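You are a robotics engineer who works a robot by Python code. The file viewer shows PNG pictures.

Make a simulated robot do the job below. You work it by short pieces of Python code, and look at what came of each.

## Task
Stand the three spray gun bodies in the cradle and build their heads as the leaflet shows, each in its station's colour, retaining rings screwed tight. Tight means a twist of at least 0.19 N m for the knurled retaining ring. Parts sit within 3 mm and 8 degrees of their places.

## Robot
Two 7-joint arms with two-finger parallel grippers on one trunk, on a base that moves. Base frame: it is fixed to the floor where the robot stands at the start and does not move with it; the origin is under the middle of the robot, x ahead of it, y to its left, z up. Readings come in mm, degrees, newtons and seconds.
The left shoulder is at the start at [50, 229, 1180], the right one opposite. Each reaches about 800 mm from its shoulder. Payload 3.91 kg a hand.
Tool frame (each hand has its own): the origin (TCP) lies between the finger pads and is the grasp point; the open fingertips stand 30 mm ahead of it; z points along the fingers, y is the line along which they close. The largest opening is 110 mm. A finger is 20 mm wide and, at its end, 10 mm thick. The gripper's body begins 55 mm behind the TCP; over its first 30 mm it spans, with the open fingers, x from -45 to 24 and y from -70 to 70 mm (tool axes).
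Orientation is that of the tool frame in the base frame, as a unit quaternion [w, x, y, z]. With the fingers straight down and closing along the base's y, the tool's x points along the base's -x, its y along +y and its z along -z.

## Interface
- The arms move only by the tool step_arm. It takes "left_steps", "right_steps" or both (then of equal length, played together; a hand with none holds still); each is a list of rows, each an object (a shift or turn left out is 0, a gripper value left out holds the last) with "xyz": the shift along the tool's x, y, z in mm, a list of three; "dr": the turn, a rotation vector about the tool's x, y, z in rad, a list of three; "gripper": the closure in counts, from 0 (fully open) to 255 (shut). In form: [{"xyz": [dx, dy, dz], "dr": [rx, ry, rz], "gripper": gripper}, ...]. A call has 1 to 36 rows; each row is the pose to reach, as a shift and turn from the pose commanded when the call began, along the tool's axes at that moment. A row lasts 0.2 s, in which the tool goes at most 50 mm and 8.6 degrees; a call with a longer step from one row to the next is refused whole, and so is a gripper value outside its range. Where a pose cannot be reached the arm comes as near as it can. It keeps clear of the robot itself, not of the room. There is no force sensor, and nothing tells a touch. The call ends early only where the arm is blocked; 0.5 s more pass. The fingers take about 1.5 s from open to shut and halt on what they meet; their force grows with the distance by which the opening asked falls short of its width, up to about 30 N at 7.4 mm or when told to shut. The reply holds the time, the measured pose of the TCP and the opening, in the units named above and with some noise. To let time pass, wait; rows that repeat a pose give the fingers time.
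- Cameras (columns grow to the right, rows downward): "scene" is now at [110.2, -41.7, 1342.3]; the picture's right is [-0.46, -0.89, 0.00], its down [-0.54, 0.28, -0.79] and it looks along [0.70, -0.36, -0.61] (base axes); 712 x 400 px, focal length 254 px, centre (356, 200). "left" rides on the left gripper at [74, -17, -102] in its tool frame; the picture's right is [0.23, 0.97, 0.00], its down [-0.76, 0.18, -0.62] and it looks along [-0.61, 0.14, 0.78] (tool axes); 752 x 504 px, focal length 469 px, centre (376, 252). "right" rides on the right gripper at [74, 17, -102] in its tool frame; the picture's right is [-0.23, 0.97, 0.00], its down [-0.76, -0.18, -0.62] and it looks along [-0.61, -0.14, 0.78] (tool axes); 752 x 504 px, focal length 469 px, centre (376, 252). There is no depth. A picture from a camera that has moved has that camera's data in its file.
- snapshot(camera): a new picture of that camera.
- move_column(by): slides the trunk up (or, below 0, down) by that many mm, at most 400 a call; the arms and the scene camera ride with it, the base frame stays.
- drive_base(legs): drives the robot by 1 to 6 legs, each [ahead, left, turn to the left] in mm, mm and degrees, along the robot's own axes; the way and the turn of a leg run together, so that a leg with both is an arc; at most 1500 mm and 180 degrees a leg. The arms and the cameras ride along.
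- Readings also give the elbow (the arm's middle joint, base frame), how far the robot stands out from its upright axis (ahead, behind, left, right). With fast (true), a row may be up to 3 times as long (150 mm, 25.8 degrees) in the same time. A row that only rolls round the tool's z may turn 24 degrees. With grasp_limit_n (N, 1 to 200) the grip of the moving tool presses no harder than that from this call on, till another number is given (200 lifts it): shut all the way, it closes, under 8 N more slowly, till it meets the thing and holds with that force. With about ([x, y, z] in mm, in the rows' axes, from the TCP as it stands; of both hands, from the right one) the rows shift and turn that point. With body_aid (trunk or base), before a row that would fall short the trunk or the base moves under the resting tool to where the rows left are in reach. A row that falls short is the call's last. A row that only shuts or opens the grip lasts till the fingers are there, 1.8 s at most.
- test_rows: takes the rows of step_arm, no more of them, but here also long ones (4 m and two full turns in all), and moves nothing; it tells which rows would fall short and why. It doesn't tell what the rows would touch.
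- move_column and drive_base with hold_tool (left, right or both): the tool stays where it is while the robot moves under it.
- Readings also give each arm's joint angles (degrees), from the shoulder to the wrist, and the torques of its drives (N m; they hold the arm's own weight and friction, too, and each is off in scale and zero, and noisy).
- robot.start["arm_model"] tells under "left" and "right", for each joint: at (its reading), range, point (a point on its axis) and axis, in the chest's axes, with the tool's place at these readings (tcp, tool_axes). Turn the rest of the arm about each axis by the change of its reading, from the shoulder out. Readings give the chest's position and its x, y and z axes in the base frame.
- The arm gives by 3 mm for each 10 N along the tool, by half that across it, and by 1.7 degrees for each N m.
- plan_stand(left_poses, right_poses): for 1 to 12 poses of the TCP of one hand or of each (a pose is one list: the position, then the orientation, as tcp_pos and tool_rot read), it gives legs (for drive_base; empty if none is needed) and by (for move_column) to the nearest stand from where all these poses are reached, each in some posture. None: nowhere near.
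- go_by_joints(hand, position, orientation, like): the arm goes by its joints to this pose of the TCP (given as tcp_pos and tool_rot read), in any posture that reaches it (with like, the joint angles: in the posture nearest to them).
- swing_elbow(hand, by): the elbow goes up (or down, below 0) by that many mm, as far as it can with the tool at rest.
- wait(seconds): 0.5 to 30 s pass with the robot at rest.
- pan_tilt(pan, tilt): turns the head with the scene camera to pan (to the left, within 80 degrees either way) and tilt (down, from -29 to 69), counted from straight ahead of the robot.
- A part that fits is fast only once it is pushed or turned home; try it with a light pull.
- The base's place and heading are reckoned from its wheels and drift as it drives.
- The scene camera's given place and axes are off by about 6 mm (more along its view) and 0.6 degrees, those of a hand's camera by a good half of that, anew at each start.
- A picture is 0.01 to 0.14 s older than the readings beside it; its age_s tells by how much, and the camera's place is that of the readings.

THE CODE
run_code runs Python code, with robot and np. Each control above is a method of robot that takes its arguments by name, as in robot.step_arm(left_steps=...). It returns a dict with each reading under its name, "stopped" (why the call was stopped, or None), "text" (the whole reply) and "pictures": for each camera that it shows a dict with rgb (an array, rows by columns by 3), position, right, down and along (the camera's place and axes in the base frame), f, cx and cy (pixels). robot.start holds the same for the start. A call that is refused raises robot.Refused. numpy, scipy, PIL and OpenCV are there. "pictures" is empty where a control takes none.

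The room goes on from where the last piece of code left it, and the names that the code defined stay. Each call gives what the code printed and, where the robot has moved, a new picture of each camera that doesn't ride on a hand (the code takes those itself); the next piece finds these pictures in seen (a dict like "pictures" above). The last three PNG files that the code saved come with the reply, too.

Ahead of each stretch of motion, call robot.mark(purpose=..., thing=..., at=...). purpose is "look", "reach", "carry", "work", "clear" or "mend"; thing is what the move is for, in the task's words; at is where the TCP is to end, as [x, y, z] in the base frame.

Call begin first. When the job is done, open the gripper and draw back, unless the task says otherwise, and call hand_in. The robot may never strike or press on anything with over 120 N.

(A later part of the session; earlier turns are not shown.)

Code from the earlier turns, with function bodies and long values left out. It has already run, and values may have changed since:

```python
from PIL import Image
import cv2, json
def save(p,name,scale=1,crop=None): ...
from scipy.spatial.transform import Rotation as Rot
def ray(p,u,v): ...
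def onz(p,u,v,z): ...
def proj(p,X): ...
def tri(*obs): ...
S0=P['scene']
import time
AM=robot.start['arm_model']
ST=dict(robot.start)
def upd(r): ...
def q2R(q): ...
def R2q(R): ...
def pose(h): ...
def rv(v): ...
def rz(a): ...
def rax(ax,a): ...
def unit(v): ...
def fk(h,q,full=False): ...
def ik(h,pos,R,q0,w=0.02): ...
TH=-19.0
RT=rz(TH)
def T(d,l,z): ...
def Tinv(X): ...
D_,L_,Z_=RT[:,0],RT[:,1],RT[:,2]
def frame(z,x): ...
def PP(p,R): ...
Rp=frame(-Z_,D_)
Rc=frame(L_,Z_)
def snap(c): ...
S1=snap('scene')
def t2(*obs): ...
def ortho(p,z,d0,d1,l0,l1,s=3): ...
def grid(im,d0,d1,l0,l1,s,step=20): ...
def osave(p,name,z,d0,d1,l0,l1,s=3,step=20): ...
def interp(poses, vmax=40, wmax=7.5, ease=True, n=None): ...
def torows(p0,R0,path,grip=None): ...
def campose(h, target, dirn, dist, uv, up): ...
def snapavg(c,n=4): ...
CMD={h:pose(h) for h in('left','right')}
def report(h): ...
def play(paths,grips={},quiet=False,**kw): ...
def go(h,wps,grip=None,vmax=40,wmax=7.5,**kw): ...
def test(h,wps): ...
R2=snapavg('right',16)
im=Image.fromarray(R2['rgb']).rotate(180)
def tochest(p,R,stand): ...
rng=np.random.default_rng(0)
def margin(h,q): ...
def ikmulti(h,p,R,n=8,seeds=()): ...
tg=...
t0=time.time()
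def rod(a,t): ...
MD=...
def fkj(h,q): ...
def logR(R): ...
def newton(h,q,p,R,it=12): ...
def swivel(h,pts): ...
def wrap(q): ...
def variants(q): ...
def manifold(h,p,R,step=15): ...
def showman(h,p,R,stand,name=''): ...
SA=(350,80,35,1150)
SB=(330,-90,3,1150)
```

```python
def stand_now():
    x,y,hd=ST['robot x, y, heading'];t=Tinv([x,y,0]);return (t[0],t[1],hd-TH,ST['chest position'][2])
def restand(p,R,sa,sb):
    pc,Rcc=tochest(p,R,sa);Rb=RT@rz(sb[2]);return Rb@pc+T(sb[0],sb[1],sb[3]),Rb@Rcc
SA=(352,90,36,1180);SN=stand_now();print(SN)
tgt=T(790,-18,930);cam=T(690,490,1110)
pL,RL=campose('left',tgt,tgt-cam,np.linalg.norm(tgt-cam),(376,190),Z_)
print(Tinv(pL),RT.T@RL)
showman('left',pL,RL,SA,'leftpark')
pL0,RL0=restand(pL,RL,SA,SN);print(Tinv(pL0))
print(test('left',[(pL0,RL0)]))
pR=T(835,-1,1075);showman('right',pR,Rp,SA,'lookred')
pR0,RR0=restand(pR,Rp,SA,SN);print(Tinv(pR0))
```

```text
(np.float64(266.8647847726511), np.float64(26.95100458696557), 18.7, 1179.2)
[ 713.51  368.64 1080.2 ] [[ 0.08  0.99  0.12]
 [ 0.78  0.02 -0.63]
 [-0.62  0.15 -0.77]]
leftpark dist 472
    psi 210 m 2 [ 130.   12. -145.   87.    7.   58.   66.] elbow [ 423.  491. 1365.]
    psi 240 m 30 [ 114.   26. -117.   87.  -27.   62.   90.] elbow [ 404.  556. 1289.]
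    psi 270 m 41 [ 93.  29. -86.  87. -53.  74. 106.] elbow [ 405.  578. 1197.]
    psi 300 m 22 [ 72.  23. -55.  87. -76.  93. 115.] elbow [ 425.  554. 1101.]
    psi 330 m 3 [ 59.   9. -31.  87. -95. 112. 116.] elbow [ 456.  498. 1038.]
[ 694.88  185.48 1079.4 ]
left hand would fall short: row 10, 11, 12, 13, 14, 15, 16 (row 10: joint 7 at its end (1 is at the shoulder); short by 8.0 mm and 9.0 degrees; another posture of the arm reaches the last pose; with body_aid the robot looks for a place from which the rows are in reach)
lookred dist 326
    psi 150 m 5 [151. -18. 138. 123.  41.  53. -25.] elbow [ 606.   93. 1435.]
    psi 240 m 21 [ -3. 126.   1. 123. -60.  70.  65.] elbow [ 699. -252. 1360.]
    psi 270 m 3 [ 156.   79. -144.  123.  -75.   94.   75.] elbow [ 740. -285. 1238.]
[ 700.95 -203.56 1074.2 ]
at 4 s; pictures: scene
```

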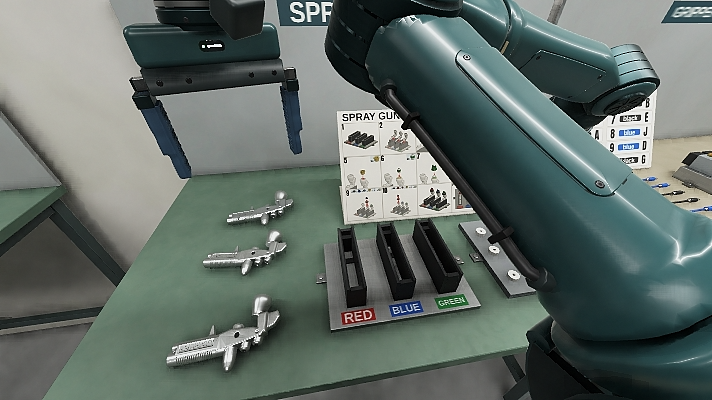

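```python
def toT(pc,stand): return rz(stand[2])@pc+[stand[0],stand[1],stand[3]]
def track(h,q,path,stand,sub=3):
    # min-norm tracking with soft limit avoidance
    q=np.array(q,float);out=[];m=MD[h]
    for p,R in path:
        pc,Rcc=tochest(p,R,stand)
        q,e=newton(h,q,pc,Rcc,8)
        for k in range(sub):
            J=fkj(h,q)[3];n=np.linalg.svd(J)[2][-1]
            g=np.maximum(0,25-(q-m['lo']))-np.maximum(0,25-(m['hi']-q))
            q,e=newton(h,q+n*np.clip(n@g*.3,-3,3),pc,Rcc,4)
        out.append(q.copy())
    return np.array(out)
ql=np.array(ST['left_joint angles'])
los=unit(tgt-cam)
for roll in range(0,360,30):
    up=rax(los,roll)@Z_
    p,R=campose('left',tgt,los,np.linalg.norm(tgt-cam),(376,190),up)
    p0,R0n=restand(p,R,SA,SN)
    path=interp([CMD['left'],(p0,R0n)])
    Q=track('left',ql,path,SN)
    print(roll,len(path),np.round(Tinv(p)),np.round(RT.T@R[:,2],2),np.round(Q[-1]),round(min(margin('left',q) for q in Q)))
qr=np.array(ST['right_joint angles'])
def jdev(h,qa,qb,stand,n=21):
    Ps=np.array([toT(fkj(h,qa+(qb-qa)*t)[0],stand) for t in np.linspace(0,1,n)])
    a,b=Ps[0],Ps[-1];u=unit(b-a);s=np.clip((Ps-a)@u,0,np.linalg.norm(b-a))
    return np.linalg.norm(Ps-a-np.outer(s,u),axis=1).max(),Ps
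for pos in (T(850,-101,1010),T(700,-200,1080),T(750,-300,1100)):
    pc,Rcc=tochest(pos,Rp,SN);res=manifold('right',pc,Rcc,30)
    for k in sorted(res): print(Tinv(pos),k,np.round(res[k][1]),round(jdev('right',qr,res[k][1],SN)[0]))
```

```text
0 20 [ 714.  369. 1080.] [ 0.12 -0.63 -0.77] [  67.   19.  -46.   87.  -83.   99. -244.] -72
30 22 [ 707.  368. 1078.] [ 0.38 -0.6  -0.7 ] [  64.   29.  -50.  101.  -85.   80. -265.] -93
60 25 [ 703.  369. 1074.] [ 0.58 -0.62 -0.53] [  78.   46.  -77.  110.  -71.   43. -297.] -125
90 24 [ 701.  370. 1068.] [ 0.66 -0.69 -0.28] [  97.   48. -110.  111.   -6.   20.  -23.] 14
120 22 [ 702.  373. 1062.] [ 0.61 -0.79 -0.04] [ 75.  48. -90. 103.  -2.  33. -62.] 15
150 19 [ 707.  375. 1058.] [ 0.44 -0.89  0.14] [ 65.  41. -81.  90.  -3.  54. -90.] 15
180 17 [ 713.  377. 1057.] [ 0.19 -0.96  0.21] [  63.   30.  -76.   72.   -8.   76. -113.] 15
210 15 [ 719.  377. 1058.] [-0.07 -0.99  0.14] [  68.   19.  -74.   55.  -14.   97. -137.] 16
240 14 [ 723.  377. 1063.] [-0.27 -0.96 -0.04] [  73.    9.  -71.   41.  -27.  112. -162.] 3
270 14 [ 725.  375. 1069.] [-0.35 -0.89 -0.28] [  75.    5.  -61.   39.  -47.  119. -187.] -15
300 15 [ 724.  373. 1075.] [-0.3  -0.8  -0.52] [  74.    7.  -54.   51.  -63.  116. -207.] -35
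330 17 [ 720.  370. 1079.] [-0.13 -0.7  -0.7 ] [  72.   12.  -49.   69.  -74.  110. -225.] -53
[ 850. -101. 1010.] (240, np.False_) [ 120.   45. -132.   87.  113.  -72. -131.] 790
[ 850. -101. 1010.] (240, np.True_) [ 120.   45. -132.   87.  -67.   72.   49.] 654
[ 850. -101. 1010.] (270, np.False_) [  90.   53.  -86.   87.   90.  -94. -126.] 689
[ 850. -101. 1010.] (270, np.True_) [ 90.  53. -86.  87. -90.  94.  54.] 554
[ 850. -101. 1010.] (300, np.False_) [  64.   45.  -47.   87.   69. -112. -130.] 584
[ 850. -101. 1010.] (300, np.True_) [  64.   45.  -47.   87. -111.  112.   50.] 465
[ 700. -200. 1080.] (150, np.False_) [ 152.  -19.  138.  123. -139.  -54.  138.] 155
[ 700. -200. 1080.] (150, np.True_) [152. -19. 138. 123.  41.  54. -42.] 22
[ 700. -200. 1080.] (240, np.False_) [  -3.  126.    3.  123.  121.  -71. -132.] 585
[ 700. -200. 1080.] (240, np.True_) [ -3. 126.   3. 123. -59.  71.  48.] 491
[ 700. -200. 1080.] (270, np.False_) [ 155.   78. -142.  123.  106.  -95. -122.] 731
[ 700. -200. 1080.] (270, np.True_) [ 155.   78. -142.  123.  -74.   95.   58.] 517
[ 750. -300. 1100.] (90, np.False_) [  99.  -15.   79.  106. -102. -100.  105.] 253
[ 750. -300. 1100.] (90, np.True_) [ 99. -15.  79. 106.  78. 100. -75.] 3
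[ 750. -300. 1100.] (120, np.False_) [ 123.  -14.  103.  106. -120.  -78.  114.] 213
[ 750. -300. 1100.] (120, np.True_) [123. -14. 103. 106.  60.  78. -66.] 11
[ 750. -300. 1100.] (150, np.False_) [ 144.   -5.  125.  106. -143.  -61.  131.] 186
[ 750. -300. 1100.] (150, np.True_) [144.  -5. 125. 106.  37.  61. -49.] 22
[ 750. -300. 1100.] (180, np.True_) [161.  12. 143. 106.   2.  52. -21.] 59
[ 750. -300. 1100.] (210, np.False_) [  -5.  144.  -21.  106.  144.  -60. -169.] 593
[ 750. -300. 1100.] (210, np.True_) [ -5. 144. -21. 106. -36.  60.  11.] 532
[ 750. -300. 1100.] (240, np.False_) [   3.  124.  -10.  106.  122.  -76. -153.] 570
[ 750. -300. 1100.] (240, np.True_) [  3. 124. -10. 106. -58.  76.  27.] 491
[ 750. -300. 1100.] (270, np.False_) [   6.  102.    5.  106.  105.  -97. -144.] 529
[ 750. -300. 1100.] (270, np.True_) [  6. 102.   5. 106. -75.  97.  36.] 434
at 4 s; pictures: none, as the robot has not moved
```

```python
from scipy.optimize import minimize
def fkb(h,Q):
    m=MD[h];n=len(Q);R=np.tile(np.eye(3),(n,1,1));t=np.zeros((n,3));pts=np.zeros((n,7,3))
    dq=np.radians(Q-m['at'])
    for i in range(7):
        p=m['P'][i];a=m['A'][i];pts[:,i]=R@p+t
        K=np.array([[0,-a[2],a[1]],[a[2],0,-a[0]],[-a[1],a[0],0]])
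        Ri=np.eye(3)+np.sin(dq[:,i])[:,None,None]*K+(1-np.cos(dq[:,i]))[:,None,None]*(K@K)
        t=np.einsum('nij,nj->ni',R,p-Ri@p)+t;R=R@Ri
    return R@m['tcp']+t,R@m['Rt'],pts
def seg(h,qa,qb,stand,n=15):
    Q=qa+np.outer(np.linspace(0,1,n),qb-qa);p,R,pts=fkb(h,Q);M=rz(stand[2]);o=np.array([stand[0],stand[1],stand[3]])
    return p@M.T+o,pts[:,3]@M.T+o,pts[:,5]@M.T+o,pts
def cost(vias,qa,qb,verbose=False):
    qs=[qa]+list(vias.reshape(-1,7))+[qb];c=0
    for a,b in zip(qs[:-1],qs[1:]):
        p,e,w,pts=seg('right',a,b,SN)
        u=unit(p[-1]-p[0]);s=np.clip((p-p[0])@u,0,np.linalg.norm(p[-1]-p[0]));dev=np.linalg.norm(p-p[0]-np.outer(s,u),axis=1).max()
        sink=min(p[0,2],p[-1,2])-p[:,2].min();ln=np.linalg.norm(np.diff(p,axis=0),axis=1).sum()
        pen=np.maximum(0,dev-150)+np.maximum(0,sink-25)+np.maximum(0,p[:,0]-870).max()+np.maximum(0,1005-p[:,2]).max()+np.maximum(0,1030-w[:,2]).max()+np.maximum(0,p[:,1]+80).max()
        pen+=np.maximum(0,np.minimum(e[:,0]-400,970-e[:,2])).max()+np.maximum(0,np.minimum(pts[:,3,1]+260,200-pts[:,3,0])).max()
        c+=ln*.3+np.abs(b-a).max()*.5+np.abs(b-a).sum()*.1+10*pen
        if verbose: print(np.round(b),'dev %.0f sink %.0f len %.0f pen %.0f'%(dev,sink,ln,pen),np.round(p[-1]),'elbow',np.round(e[-1]),'minz',round(e[:,2].min()),round(w[:,2].min()))
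    return c
qe=np.array([90,53,-86,87,-90,94,54.])
m=MD['right'];best={}
for nv in (1,2):
    rs=[]
    for k in range(6):
        x0=np.concatenate([qr+(qe-qr)*(i+1)/(nv+1)+np.array([-60,0,0,-20,0,-70,0])+rng.normal(0,15,7) for i in range(nv)])
        x0=np.clip(x0,np.tile(m['lo']+9,nv),np.tile(m['hi']-9,nv))
        s=minimize(cost,x0,args=(qr,qe),method='SLSQP',bounds=list(zip(np.tile(m['lo']+8,nv),np.tile(m['hi']-8,nv))),options=dict(maxiter=80,eps=.05))
        rs.append((s.fun,s.x))
    rs.sort(key=lambda t:t[0]);best[nv]=rs[0][1];print(nv,[round(r[0]) for r in rs]);cost(rs[0][1],qr,qe,True)
```

```text
1 [515, 527, 726, 825, 1265, 1373]
[ 31.  59.  32.  27.  15. 107.  58.] dev 109 sink 24 len 456 pen 0 [ 749. -564. 1212.] elbow [ 561. -400. 1057.] minz 1046 1030
[ 90.  53. -86.  87. -90.  94.  54.] dev 143 sink 0 len 637 pen 0 [ 852. -106. 1012.] elbow [ 655. -332. 1181.] minz 1057 1030
2 [391, 399, 502, 520, 524, 529]
[ 64. -15.  43.  90.  48. 107.  65.] dev 41 sink 1 len 127 pen 0 [ 731. -287. 1151.] elbow [ 632.  -22. 1062.] minz 1062 1229
[ 27.  57.  -8.  56.  -6. 107.  58.] dev 103 sink 0 len 290 pen 0 [ 817. -273. 1124.] elbow [ 562. -388. 1036.] minz 992 1030
[ 90.  53. -86.  87. -90.  94.  54.] dev 56 sink 3 len 280 pen 0 [ 852. -106. 1012.] elbow [ 655. -332. 1181.] minz 1036 1030
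at 4 s; pictures: none, as the robot has not moved
```

```python
print('other table',Tinv(onz(S1,65,187,842)),Tinv(onz(S0,107,151,842)))
up=rax(los,165)@Z_
pL,RL=campose('left',tgt,los,np.linalg.norm(tgt-cam),(376,190),up)
pL0,RL0=restand(pL,RL,SA,SN)
t=test('left',[(pL0,RL0)]);print(t)
if 'every row' in t:
    robot.mark(purpose='clear',thing='spray gun bodies',at=pL0.tolist())
    r=go('left',[(pL0,RL0)])
    L2=snapavg('left');save(L2,'l.png',2)
```

```text
other table [1242.6   902.78  842.  ] [1247.74  907.88  842.  ]
every row is in reach
left t=8.1 T [ 692.96  194.4  1056.9 ] meas-cmd [-0.31  0.63  0.7 ] [ 0.14  0.01 -0.13] w 110.1 q [59.1, 34.5, -71.1, 80.4, -11.1, 65.9, -98.1] tq [14.98, 0.65, 6.47, 2.53, 0.84, 0.17, 0.15] elb [ 404.82  487.24 1049.4 ] chest 1180.5
at 8 s; pictures: scene, l.png
```

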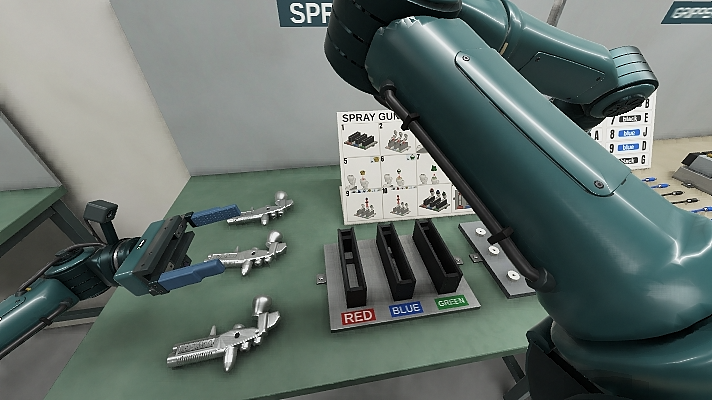

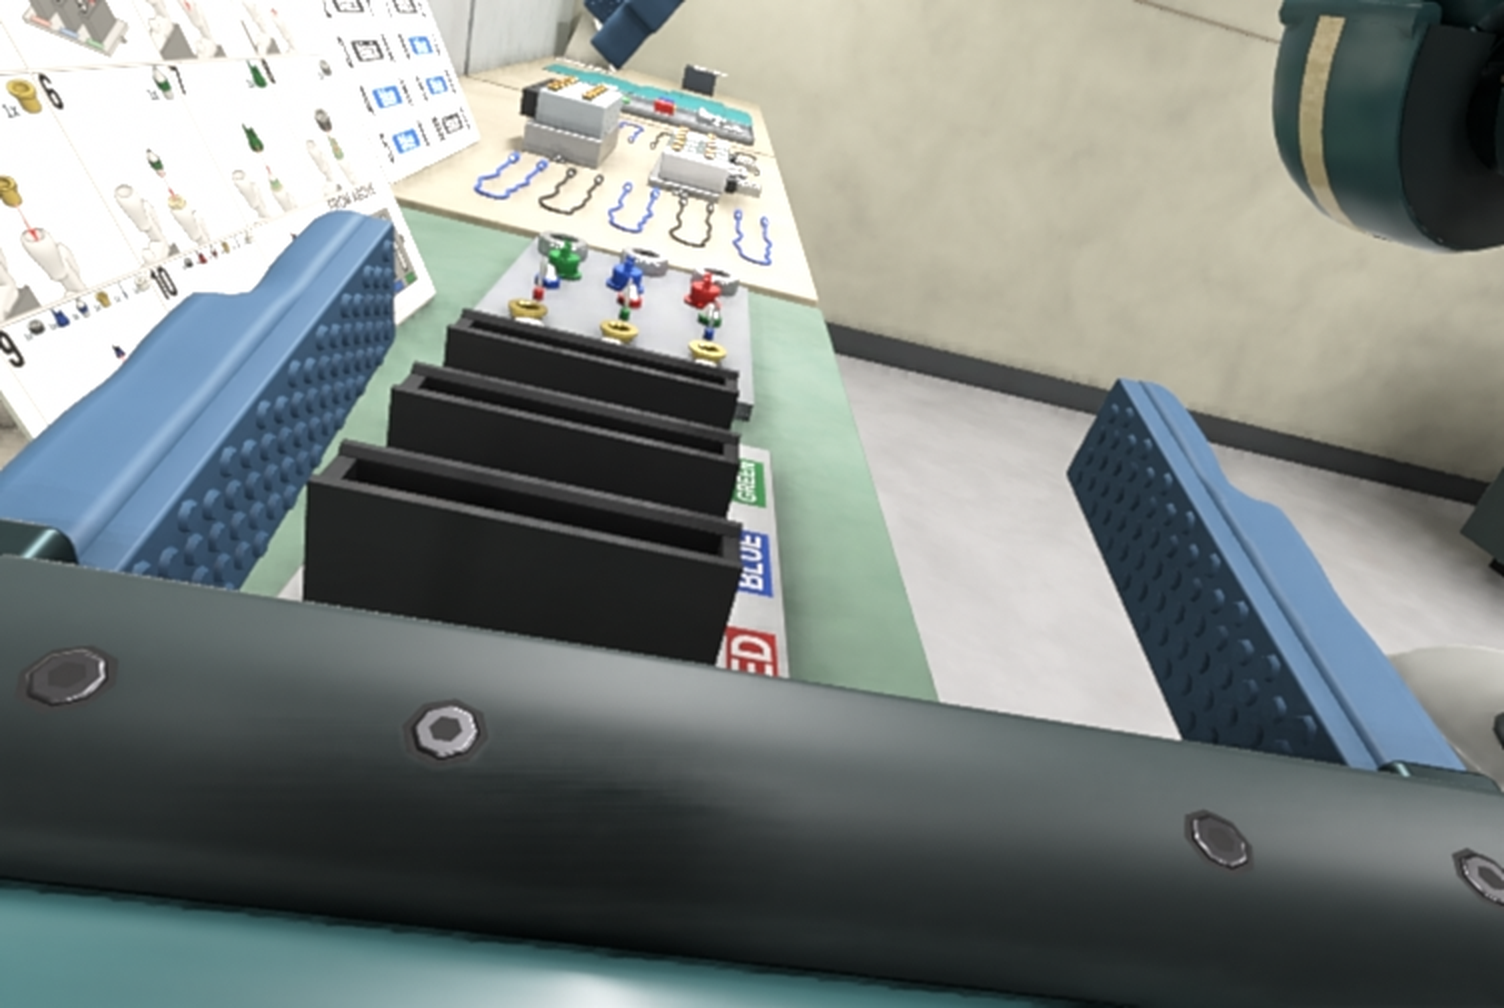

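```python
for uv in((732,268),(700,328),(638,60)):
    o,d=ray(L2,*uv);o,d=Tinv(o),Tinv(d);print(uv,[np.round(o+d*(l-o[1])/d[1]) for l in(100,27,-50)])
def fkw(h,q):
    p,R,_,_=fkj(h,q);C=np.array(ST['chest axes']).T
    return C@p+np.array(ST['chest position']),C@R
def gj(h,p,R,like):
    r=upd(robot.go_by_joints(hand=h,position=[float(v) for v in p],orientation=R2q(R),like=[float(v) for v in like]))
    CMD[h]=(np.array(p),R) if not r['stopped'] else pose(h)
    print(r['stopped']);report(h);return r
qv=best[1]
pv,Rv=fkw('right',qv)
pE=T(850,-101,1010)
robot.mark(purpose='reach',thing='spray gun body',at=pE.tolist())
r=gj('right',pv,Rv,qv)
print(np.round(qv))
if np.abs(np.array(ST['right_joint angles'])-qv).max()<20:
    r=gj('right',pE,Rp,qe)
    R3=snapavg('right');save(R3,'r.png',2)
print(r['text'])
```

```text
(732, 268) [array([ 496.,  100., 1040.]), array([ 421.,   27., 1015.]), array([342., -50., 989.])]
(700, 328) [array([ 490.,  100., 1001.]), array([414.,  27., 963.]), array([333., -50., 923.])]
(638, 60) [array([ 594.,  100., 1119.]), array([ 553.,   27., 1121.]), array([ 511.,  -50., 1125.])]
Traceback (most recent call last):
  File "code17", line 15, in <module>
    r=gj('right',pv,Rv,qv)
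  File "code17", line 8, in gj
    r=upd(robot.go_by_joints(hand=h,position=[float(v) for v in p],orientation=R2q(R),like=[float(v) for v in like]))
          ~~~~~~~~~~~~~~~~~~^^^^^^^^^^^^^^^^^^^^^^^^^^^^^^^^^^^^^^^^^^^^^^^^^^^^^^^^^^^^^^^^^^^^^^^^^^^^^^^^^^^^^^^^
Refused: it found no way there; nothing moved
at 8 s; pictures: scene
```

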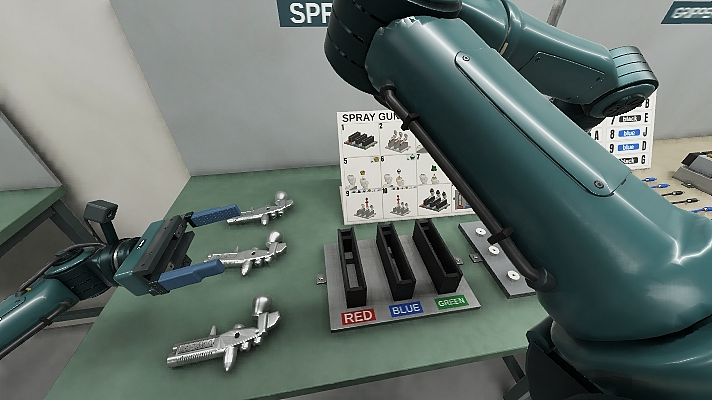

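```python
pM=T(770,-200,1070)
pc,Rcc=tochest(pM,Rp,SN);res=manifold('right',pc,Rcc,15)
for k in sorted(res):
    if k[1]: print(k,np.round(res[k][1]))
like=res[(270,True)][1] if (270,True) in res else qe
try:
    r=gj('right',pM,Rp,like);print(r['text'])
except robot.Refused as e: print(e)
```

```text
(135, np.True_) [138. -18. 131. 108.  49.  62. -43.]
(150, np.True_) [146. -10. 142. 108.  35.  54. -32.]
(210, np.True_) [-18. 145.  -2. 108. -40.  56.  29.]
(225, np.True_) [-19. 133.   7. 108. -54.  65.  38.]
(240, np.True_) [-24. 121.  21. 108. -65.  76.  45.]
(255, np.True_) [ 143.   69. -139.  108.  -73.   87.   49.]
(270, np.True_) [107.  75. -95. 108. -82. 100.  52.]
(285, np.True_) [ 70.  71. -50. 108. -90. 111.  53.]
it found no way there; nothing moved
at 8 s; pictures: scene
```

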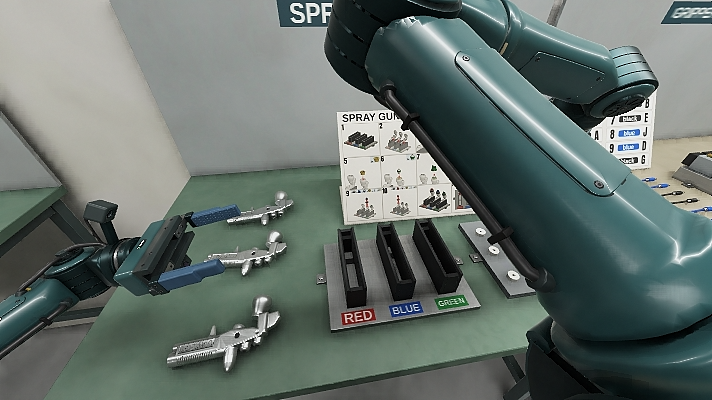

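```python
p,e,w,pts=seg('right',qr,qv,SN,9);print(np.round(np.c_[p,e,w]))
def cost(vias,qa,qb,verbose=False):
    qs=[qa]+list(vias.reshape(-1,7))+[qb];c=0
    for a,b in zip(qs[:-1],qs[1:]):
        p,e,w,pts=seg('right',a,b,SN)
        u=unit(p[-1]-p[0]);s=np.clip((p-p[0])@u,0,np.linalg.norm(p[-1]-p[0]));dev=np.linalg.norm(p-p[0]-np.outer(s,u),axis=1).max()
        sink=min(p[0,2],p[-1,2])-p[:,2].min();ln=np.linalg.norm(np.diff(p,axis=0),axis=1).sum()
        pen=np.maximum(0,dev-120)+np.maximum(0,sink-10)+np.maximum(0,p[:,0]-880).max()+np.maximum(0,w[:,0]-860).max()+np.maximum(0,1005-p[:,2]).max()+np.maximum(0,1040-w[:,2]).max()+np.maximum(0,p[:,1]+60).max()
        pen+=np.maximum(0,np.minimum(e[:,0]-400,980-e[:,2])).max()+np.maximum(0,np.minimum(pts[:,3,1]+260,250-pts[:,3,0])).max()
        c+=ln*.3+np.abs(b-a).max()*.5+np.abs(b-a).sum()*.1+10*pen
        if verbose: print(np.round(b),'dev %.0f sink %.0f len %.0f pen %.0f'%(dev,sink,ln,pen),np.round(p[-1]),'elbow',np.round(e[-1]),'wrist',np.round(w[-1]))
    return c
lo=m['lo']+20;hi=m['hi']-20;hi[5]=90
for nv in (1,2):
    rs=[]
    for k in range(8):
        x0=np.concatenate([qr+(qe-qr)*(i+1)/(nv+1)+np.array([-60,0,0,-20,0,-20,0])+rng.normal(0,15,7) for i in range(nv)])
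        x0=np.clip(x0,np.tile(lo+1,nv),np.tile(hi-1,nv))
        s=minimize(cost,x0,args=(qr,qe),method='SLSQP',bounds=list(zip(np.tile(lo,nv),np.tile(hi,nv))),options=dict(maxiter=80,eps=.05))
        rs.append((s.fun,s.x))
    rs.sort(key=lambda t:t[0]);best[nv]=rs[0][1];print(nv,[round(r[0]) for r in rs]);cost(rs[0][1],qr,qe,True)
```

```text
[[ 773. -330. 1103.  627.  -39. 1324.  670. -330. 1262.]
 [ 758. -395. 1083.  667.  -77. 1273.  704. -375. 1264.]
 [ 727. -461. 1080.  691. -120. 1217.  736. -413. 1263.]
 [ 692. -519. 1099.  698. -167. 1162.  769. -443. 1255.]
 [ 666. -560. 1140.  688. -216. 1113.  802. -467. 1234.]
 [ 661. -580. 1188.  665. -267. 1076.  828. -490. 1194.]
 [ 680. -580. 1226.  633. -316. 1053.  838. -519. 1139.]
 [ 716. -570. 1236.  597. -361. 1047.  820. -560. 1078.]
 [ 749. -564. 1212.  561. -400. 1057.  773. -613. 1030.]]
1 [817, 832, 846, 870, 887, 947, 975, 2190]
[ 38. 105. -48.  64. 119.  90.  72.] dev 120 sink 0 len 713 pen 0 [ 728. -629. 1415.] elbow [ 455. -471. 1240.] wrist [ 735. -580. 1232.]
[ 90.  53. -86.  87. -90.  94.  54.] dev 85 sink 6 len 774 pen 11 [ 852. -106. 1012.] elbow [ 655. -332. 1181.] wrist [ 852. -106. 1202.]
2 [451, 473, 500, 525, 534, 554, 572, 575]
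[52. -3. 30. 88. 38. 90. 60.] dev 108 sink 2 len 282 pen 0 [ 752. -318. 1229.] elbow [ 628.  -86. 1002.] wrist [ 854. -165. 1184.]
[ 51.  63. -12.  83. -26.  90.  54.] dev 120 sink 0 len 343 pen 0 [ 773. -156. 1280.] elbow [ 594. -393. 1103.] wrist [ 833. -336. 1276.]
[ 90.  53. -86.  87. -90.  94.  54.] dev 61 sink 0 len 321 pen 0 [ 852. -106. 1012.] elbow [ 655. -332. 1181.] wrist [ 852. -106. 1202.]
at 8 s; pictures: none, as the robot has not moved
```

```python
BOX=[((660,-240,800),(826,3,922)),((637,-660,800),(865,-340,895)),((540,-720,780),(1260,500,843))]
def boxd(X):
    return np.min([np.linalg.norm(np.maximum(0,np.maximum(np.array(a)-X,X-np.array(b))),axis=-1) for a,b in BOX],0)
def cost(vias,qa,qb,verbose=False):
    qs=[qa]+list(vias.reshape(-1,7))+[qb];c=0
    for a,b in zip(qs[:-1],qs[1:]):
        p,e,w,pts=seg('right',a,b,SN)
        u=unit(p[-1]-p[0]);s=np.clip((p-p[0])@u,0,np.linalg.norm(p[-1]-p[0]));dev=np.linalg.norm(p-p[0]-np.outer(s,u),axis=1).max()
        sink=min(p[0,2],p[-1,2])-p[:,2].min();ln=np.linalg.norm(np.diff(p,axis=0),axis=1).sum()
        pen=np.maximum(0,dev-130)+np.maximum(0,sink-10)+np.maximum(0,p[:,0]-890).max()+np.maximum(0,w[:,0]-880).max()+np.maximum(0,1005-p[:,2]).max()+np.maximum(0,p[:,1]+60).max()
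        cl=boxd(np.vstack([e,w,(e+w)/2])).min()
        pen+=max(0,125-cl)+np.maximum(0,np.minimum(pts[:,3,1]+260,250-pts[:,3,0])).max()
        c+=ln*.3+np.abs(b-a).max()*.5+np.abs(b-a).sum()*.1+10*pen
        if verbose: print(np.round(b),'dev %.0f sink %.0f len %.0f pen %.0f cl %.0f'%(dev,sink,ln,pen,cl),np.round(p[-1]),'elbow',np.round(e[-1]),'wrist',np.round(w[-1]))
    return c
nv=2;rs=[]
for k in range(8):
    x0=np.clip(best[2]+rng.normal(0,8,14),np.tile(lo+1,nv),np.tile(hi-1,nv))
    s=minimize(cost,x0,args=(qr,qe),method='SLSQP',bounds=list(zip(np.tile(lo,nv),np.tile(hi,nv))),options=dict(maxiter=100,eps=.05))
    rs.append((s.fun,s.x))
rs.sort(key=lambda t:t[0]);V=rs[0][1].reshape(2,7);print([round(r[0]) for r in rs]);cost(rs[0][1],qr,qe,True)
```

```text
[450, 455, 456, 458, 460, 468, 473, 492]
[76. -3. 31. 76. 42. 90. 63.] dev 89 sink 0 len 306 pen 0 cl 198 [ 785. -325. 1329.] elbow [ 674.  -71. 1120.] wrist [ 870. -156. 1331.]
[ 34.  68.  -5.  75. -19.  90.  55.] dev 80 sink 0 len 304 pen 0 cl 127 [ 809. -225. 1232.] elbow [ 559. -418. 1092.] wrist [ 838. -411. 1202.]
[ 90.  53. -86.  87. -90.  94.  54.] dev 49 sink 0 len 294 pen 0 cl 208 [ 852. -106. 1012.] elbow [ 655. -332. 1181.] wrist [ 852. -106. 1202.]
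at 8 s; pictures: none, as the robot has not moved
```

```python
robot.mark(purpose='reach',thing='spray gun body',at=pE.tolist())
try:
    for qv in V:
        pv,Rv=fkw('right',qv)
        r=gj('right',pv,Rv,qv)
        assert np.abs(np.array(ST['right_joint angles'])-qv).max()<20
    r=gj('right',pE,Rp,qe)
    R3=snapavg('right');save(R3,'r.png',2);print(r['text'])
except robot.Refused as e: print(e)
```

```text
None
right t=12.1 T [ 781.97 -326.72 1330.3 ] meas-cmd [0.4  0.33 0.26] [ 0.08 -0.14 -0.17] w 109.9 q [135.5, -9.5, 137.1, 75.4, -52.0, 96.4, 124.4] tq [12.29, -0.77, -3.72, -4.22, -0.93, 0.43, 0.15] elb [ 585.29  -66.36 1391.4 ] chest 1180.3
Traceback (most recent call last):
  File "code21", line 7, in <module>
    assert np.abs(np.array(ST['right_joint angles'])-qv).max()<20
           ^^^^^^^^^^^^^^^^^^^^^^^^^^^^^^^^^^^^^^^^^^^^^^^^^^^^^^
AssertionError
at 12 s; pictures: scene
```

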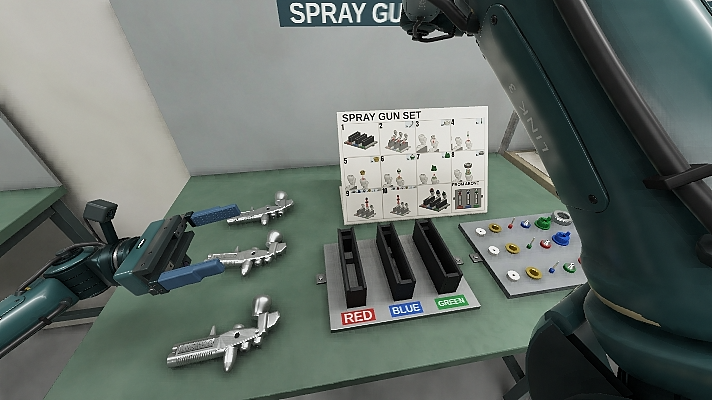

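```python
pc,Rcc=tochest(*CMD['right'],SN);res=manifold('right',pc,Rcc,15)
for k in sorted(res):
    if k[1]: print(k,np.round(res[k][1]),np.round(toT(res[k][2][3],SN)))
robot.mark(purpose='reach',thing='spray gun body',at=pE.tolist())
r=upd(robot.swing_elbow(hand='right',by=-310));print(r['stopped']);report('right');print(r['text'])
print(swivel('right',fkj('right',ST['right_joint angles'])[2]))
```

```text
(0, np.True_) [ 69.  15.   7.  76.  65. 105.  50.] [ 686. -160. 1093.]
(15, np.True_) [72.  5. 20. 76. 53. 96. 56.] [ 681. -110. 1101.]
(30, np.True_) [76. -3. 31. 76. 42. 90. 62.] [ 674.  -71. 1119.]
(45, np.True_) [ 81. -10.  43.  76.  31.  85.  69.] [ 665.  -39. 1144.]
(60, np.True_) [ 88. -16.  57.  76.  17.  80.  79.] [ 652.  -11. 1182.]
(75, np.True_) [ 98. -20.  73.  76.   3.  79.  88.] [ 638.    4. 1224.]
(105, np.True_) [117. -21. 104.  76. -24.  82. 107.] [ 611.   -3. 1311.]
(120, np.True_) [125. -18. 117.  76. -35.  86. 114.] [ 601.  -19. 1344.]
(135, np.True_) [134. -12. 132.  76. -48.  93. 122.] [ 590.  -52. 1380.]
(150, np.True_) [139.  -6. 144.  76. -58. 100. 127.] [ 584.  -86. 1403.]
None
right t=15.0 T [ 782.16 -326.65 1329.9 ] meas-cmd [ 0.59  0.39 -0.14] [ 0.1  -0.16 -0.32] w 109.9 q [76.4, -3.9, 33.0, 75.5, 40.2, 89.4, 63.8] tq [14.82, 1.12, -3.44, 0.84, -0.82, -0.97, 0.22] elb [ 671.37  -69.09 1126.2 ] chest 1180.6
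time: 15.0
left_tcp_pos: [719.9, -42.0, 1056.4]
left_tool_rot: [0.626, 0.383, -0.511, 0.449]
left_width: 110.1
left_joint angles: [59.6, 34.5, -71.9, 80.2, -10.5, 65.9, -98.5]
left_joint torques: [14.56, -0.26, 6.45, 2.74, 0.89, 0.14, 0.15]
left_elbow: [542.6, 324.5, 1051.4]
right_tcp_pos: [633.2, -563.5, 1329.9]
right_tool_rot: [-0.595, -0.146, 0.697, -0.371]
right_width: 109.9
right_joint angles: [76.4, -3.9, 33.0, 75.5, 40.2, 89.4, 63.8]
right_joint torques: [14.82, 1.12, -3.44, 0.84, -0.82, -0.97, 0.22]
right_elbow: [612.3, -283.9, 1126.2]
right hand out of reach, approached as far as the arm can: row 1
trunk travel left (down, up): [-400.0, 103.0]
robot x, y, heading: [261.1, -61.3, -0.3]
stands out: [571.0, 295.0, 460.0, 567.0]
chest position: [258.6, -61.1, 1180.6]
chest axes: [[1.0, -0.007, 0.0], [0.007, 1.0, -0.0002], [0.0, 0.0002, 1.0]]
head pan, tilt: [-27.3, 37.8]
34.66684686847092
at 15 s; pictures: scene
```

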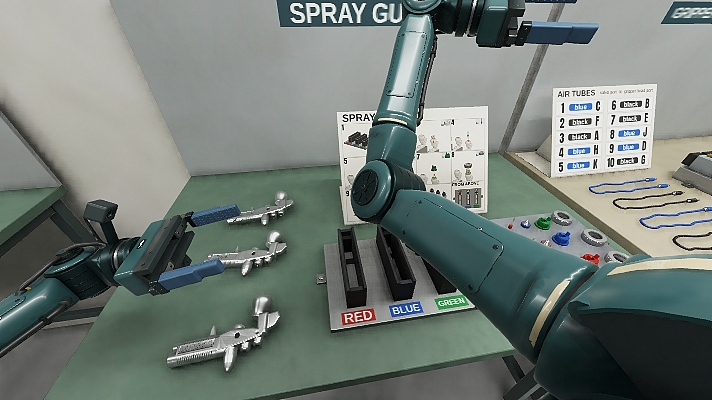

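```python
qr=np.array(ST['right_joint angles'])
def jpath(h,qs,n=6):
    out=[]
    for a,b in zip(qs[:-1],qs[1:]):
        for t in np.linspace(0,1,n+1)[1:]: out.append(fkw(h,a+(b-a)*t))
    return out
for qmid in (V[1],np.array([62,30,-20,80,-20,60,55.]),np.array([65,25,-25,80,-20,40,55.])):
    wps=jpath('right',[qr,qmid,qe],4)[:-1]+[(pE,Rp)]
    path=interp([CMD['right']]+wps,45,8)
    Q=track('right',qr,path,SN)
    print(len(path))
    for q in list(Q[::5])+[Q[-1]]:
        p,R,pts,_=fkj('right',q);print('  ',np.round(q),round(swivel('right',pts)),np.round(toT(p,SN)),np.round(toT(pts[3],SN)),np.round(toT(pts[5],SN)))
    print(test('right',wps))
```

```text
34
   [75. -2. 31. 77. 39. 89. 63.] 32 [ 774. -330. 1336.] [ 675.  -76. 1115.] [ 868. -165. 1328.]
   [65. 15. 25. 75. 20. 89. 64.] 17 [ 738. -334. 1373.] [ 679. -167. 1071.] [ 880. -250. 1279.]
   [55. 30. 19. 76.  1. 89. 65.] 360 [ 739. -281. 1381.] [ 655. -253. 1043.] [ 868. -315. 1246.]
   [ 45.  46.  13.  75. -17.  92.  66.] 340 [ 777. -235. 1322.] [ 615. -335. 1041.] [ 853. -376. 1219.]
   [ 38.  60.   1.  74. -34.  96.  62.] 318 [ 812. -208. 1207.] [ 579. -391. 1067.] [ 847. -394. 1202.]
   [ 54.  56. -31.  82. -62.  98.  59.] 304 [ 815.  -98. 1085.] [ 618. -360. 1086.] [ 871. -241. 1197.]
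   [ 72.  52. -58.  86. -87. 100.  55.] 290 [ 832.  -88. 1020.] [ 648. -334. 1125.] [ 858. -134. 1203.]
   [ 80.  51. -72.  87. -97. 100.  53.] 282 [ 850. -101. 1010.] [ 657. -326. 1149.] [ 850. -101. 1200.]
right hand would fall short: row 25 (row 25: joint 6 at its end (1 is at the shoulder); short by 18.0 mm and 309.0 degrees; another posture of the arm reaches the last pose; with body_aid the robot looks for a place from which the rows are in reach)
33
   [76. -2. 30. 76. 38. 88. 62.] 32 [ 775. -324. 1346.] [ 675.  -74. 1119.] [ 866. -158. 1336.]
   [71.  8. 14. 77. 19. 79. 60.] 11 [ 740. -249. 1452.] [ 684. -127. 1100.] [ 862. -153. 1342.]
   [66. 19. -2. 79. -2. 69. 58.] 350 [ 750. -106. 1464.] [ 681. -178. 1077.] [ 862. -132. 1313.]
   [ 61.  29. -18.  81. -23.  61.  57.] 330 [ 802.   22. 1372.] [ 671. -232. 1065.] [ 868. -115. 1259.]
   [ 69.  37. -37.  83. -43.  72.  57.] 312 [ 779.   86. 1260.] [ 676. -262. 1103.] [ 855.  -87. 1269.]
   [ 75.  42. -54.  85. -66.  84.  57.] 297 [ 799.   62. 1123.] [ 674. -285. 1130.] [ 848.  -71. 1250.]
   [ 82.  50. -72.  87. -89.  96.  54.] 282 [ 841.  -65. 1024.] [ 661. -319. 1155.] [ 849.  -92. 1212.]
   [ 85.  52. -78.  87. -94.  97.  53.] 278 [ 850. -101. 1010.] [ 657. -328. 1164.] [ 850. -101. 1200.]
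right hand would fall short: row 26 (row 26: joint 6 at its end (1 is at the shoulder); short by 29.0 mm and 295.0 degrees; another posture of the arm reaches the last pose; with body_aid the robot looks for a place from which the rows are in reach)
35
   [76. -2. 30. 76. 39. 88. 62.] 31 [ 778. -323. 1348.] [ 676.  -73. 1120.] [ 867. -155. 1337.]
   [72.  7. 13. 78. 21. 73. 59.] 11 [ 752. -240. 1471.] [ 684. -118. 1104.] [ 856. -136. 1350.]
   [68. 16. -5. 79.  3. 58. 57.] 349 [ 769.  -83. 1496.] [ 684. -160. 1086.] [ 854.  -98. 1327.]
   [ 66.  24. -24.  78. -16.  43.  53.] 328 [ 836.   62. 1415.] [ 681. -200. 1081.] [ 866.  -62. 1274.]
   [ 73.  34. -43.  83. -33.  51.  53.] 308 [ 793.  132. 1314.] [ 683. -243. 1113.] [ 846.  -46. 1271.]
   [ 81.  41. -61.  85. -54.  66.  54.] 292 [ 796.  117. 1175.] [ 680. -276. 1148.] [ 842.  -48. 1257.]
   [ 87.  48. -77.  86. -76.  83.  55.] 280 [ 832.    3. 1055.] [ 668. -308. 1172.] [ 848.  -74. 1228.]
   [ 91.  53. -87.  87. -90.  93.  54.] 272 [ 850. -101. 1010.] [ 656. -330. 1183.] [ 850. -101. 1200.]
right hand would fall short: row 28 (row 28: joint 6 at its end (1 is at the shoulder); short by 31.0 mm and 295.0 degrees; another posture of the arm reaches the last pose; with body_aid the robot looks for a place from which the rows are in reach)
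at 15 s; pictures: scene
```

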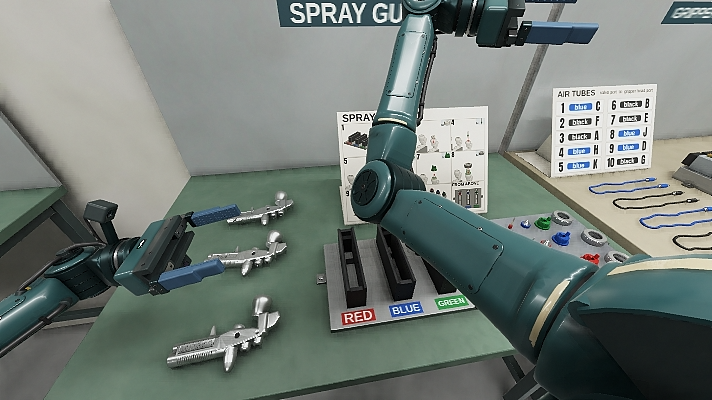

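```python
def torows(p0,R0,path,grip=None):
    rows=[];last=np.zeros(3)
    for i,(p,R) in enumerate(path):
        v=logR(R0.T@R);a=np.linalg.norm(v)
        if a>1e-6:
            v=min([v/a*(a+2*np.pi*k) for k in(-1,0,1)],key=lambda x:np.linalg.norm(x-last))
        last=v
        row={'xyz':[float(x) for x in R0.T@(p-p0)],'dr':[float(x) for x in v]}
        g=grip[i] if isinstance(grip,(list,np.ndarray)) else grip
        if g is not None: row['gripper']=int(round(g))
        rows.append(row)
    return rows
qmid=np.array([52,45,-15,78,-20,72,55.])
wps=jpath('right',[qr,qmid,qe],4)[:-1]+[(pE,Rp)]
path=interp([CMD['right']]+wps,45,8);print(len(path))
rows=torows(*CMD['right'],path)
print(np.round(np.degrees(np.linalg.norm(np.diff([r['dr'] for r in rows],axis=0),axis=1)),1))
t=robot.test_rows(right_steps=rows)['text'];print(t)
if 'every row' in t:
    r=play({'right':path});print(r['text'])
    R3=snapavg('right');save(R3,'r.png',2)
```

```text
33
[ 7.9  7.9  7.9  7.9  7.9  7.9  7.9  7.9  7.9  7.9  7.9  7.9  7.9  7.9  7.9  8.   8.5  9.5  9.6  9.7  9.8  9.9 10.1 10.2 10.3 10.6 10.8 11.1 11.5 11.8  9.1
  4.4]
every row is in reach
right t=22.0 T [ 849.9  -102.27 1010.7 ] meas-cmd [-0.1  -1.27  0.7 ] [-0.23 -0.04 -0.11] w 109.9 q [72.8, 49.0, -60.5, 87.1, -102.7, 105.6, 52.1] tq [12.83, 3.07, 5.55, 0.56, -0.1, -0.04, 0.24] elb [ 658.25 -316.33 1126.8 ] chest 1179.1
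time: 22.0
left_tcp_pos: [719.8, -42.2, 1056.6]
left_tool_rot: [0.626, 0.382, -0.51, 0.449]
left_width: 110.1
left_joint angles: [59.7, 34.6, -71.8, 80.3, -10.5, 65.8, -98.4]
left_joint torques: [14.64, 0.32, 6.51, 2.76, 0.9, 0.09, 0.15]
left_elbow: [543.4, 324.9, 1049.1]
right_tcp_pos: [770.3, -373.4, 1010.7]
right_tool_rot: [0.002, 0.986, -0.166, 0.0]
right_width: 109.9
right_joint angles: [72.8, 49.0, -60.5, 87.1, -102.7, 105.6, 52.1]
right_joint torques: [12.83, 3.07, 5.55, 0.56, -0.1, -0.04, 0.24]
right_elbow: [519.4, -513.4, 1126.8]
right joints allow a turn about the tool's z of: [120.0, -220.0]
trunk travel left (down, up): [-400.0, 103.0]
robot x, y, heading: [261.1, -61.3, -0.3]
stands out: [604.0, 295.0, 460.0, 523.0]
chest position: [260.1, -61.4, 1179.1]
chest axes: [[1.0, -0.0071, 0.0], [0.0071, 1.0, -0.0001], [0.0, 0.0001, 1.0]]
head pan, tilt: [-27.3, 37.8]
at 22 s; pictures: scene, r.png
```

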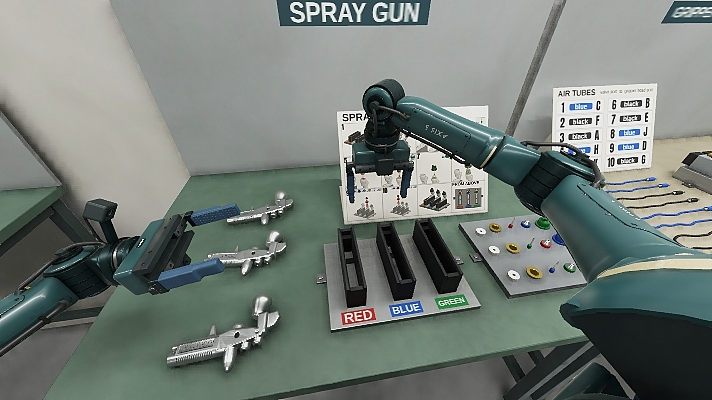

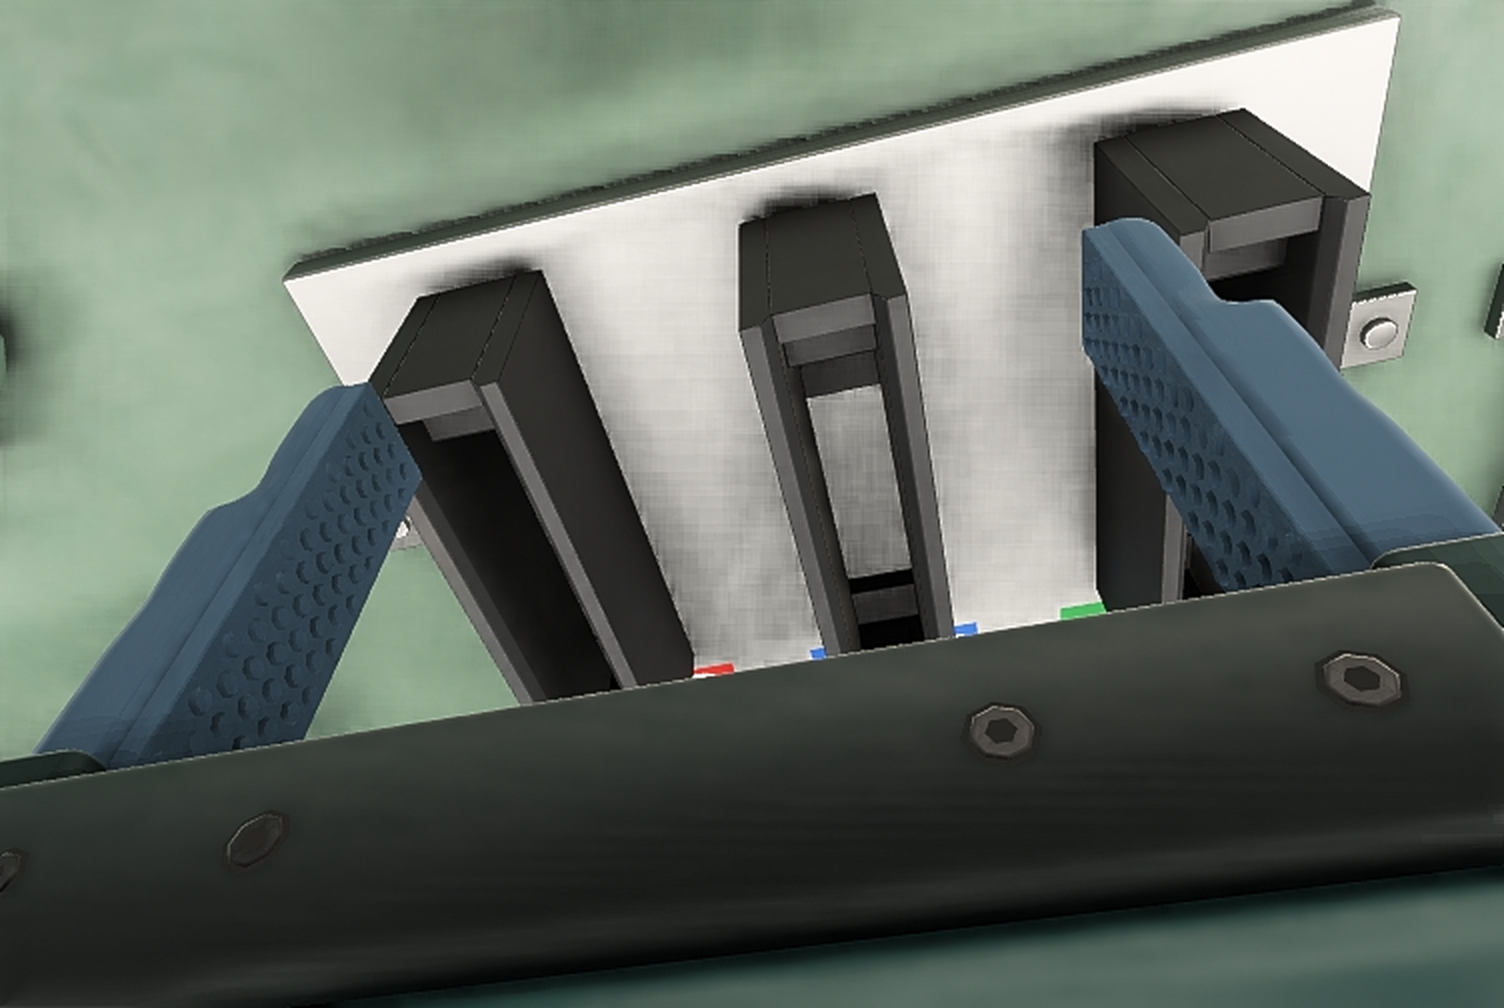

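```python
def zoom(p,box,s,name=None,gamma=1,pts=None,lines=None,step=10,gain=1):
    u0,v0,u1,v1=box
    a=p['rgb'].astype(np.float32)
    a=(np.clip(a*gain/255,0,1)**gamma*255).astype(np.uint8)
    im=np.array(Image.fromarray(a).crop(box).resize((int((u1-u0)*s),int((v1-v0)*s)),Image.BICUBIC))
    for u in range(int(np.ceil(u0/step)*step),u1,step):
        x=int((u-u0)*s);cv2.line(im,(x,0),(x,8),(255,255,0),1)
        if (u//step)%2==0: cv2.putText(im,str(u),(x-14,22),0,.45,(255,60,0),1)
    for v in range(int(np.ceil(v0/step)*step),v1,step):
        y=int((v-v0)*s);cv2.line(im,(0,y),(8,y),(255,255,0),1)
        if (v//step)%2==0: cv2.putText(im,str(v),(10,y+5),0,.45,(255,60,0),1)
    f=lambda q:(int(round(((q[0]-u0)*s-.5)*16)),int(round(((q[1]-v0)*s-.5)*16)))
    if pts is not None:
        for q in np.reshape(pts,(-1,2)): cv2.circle(im,f(q),32,(255,0,255),-1,cv2.LINE_AA,4)
    for ln in lines or []:
        for a_,b_ in zip(ln[:-1],ln[1:]): cv2.line(im,f(a_),f(b_),(255,0,255),1,cv2.LINE_AA,4)
    if name: Image.fromarray(im).save(name)
    return im
R3=snapavg('right',10);S3=snapavg('scene',10);L3=snapavg('left',10)
zoom(R3,(350,85,500,335),5,'a.png',.6)
zoom(L3,(140,140,400,345),5,'b.png',.6)
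zoom(S3,(310,210,490,340),8,'c.png',.6)
for p in(R2,R3,L2,L3): print(p['tcp'][1].T@(p['position']-p['tcp'][0]),p['cmd'][1].T@(p['position']-p['cmd'][0]))
```

```text
[  73.05   16.86 -101.46] [  74.33   14.72 -101.55]
[  73.54   17.27 -101.78] [  73.34   18.29 -102.6 ]
[  73.76  -16.95 -101.15] [  74.8   -16.89 -101.42]
[ 74.23 -16.2  -99.52] [ 74.93 -17.56 -99.9 ]
at 22 s; pictures: a.png, b.png, c.png
```

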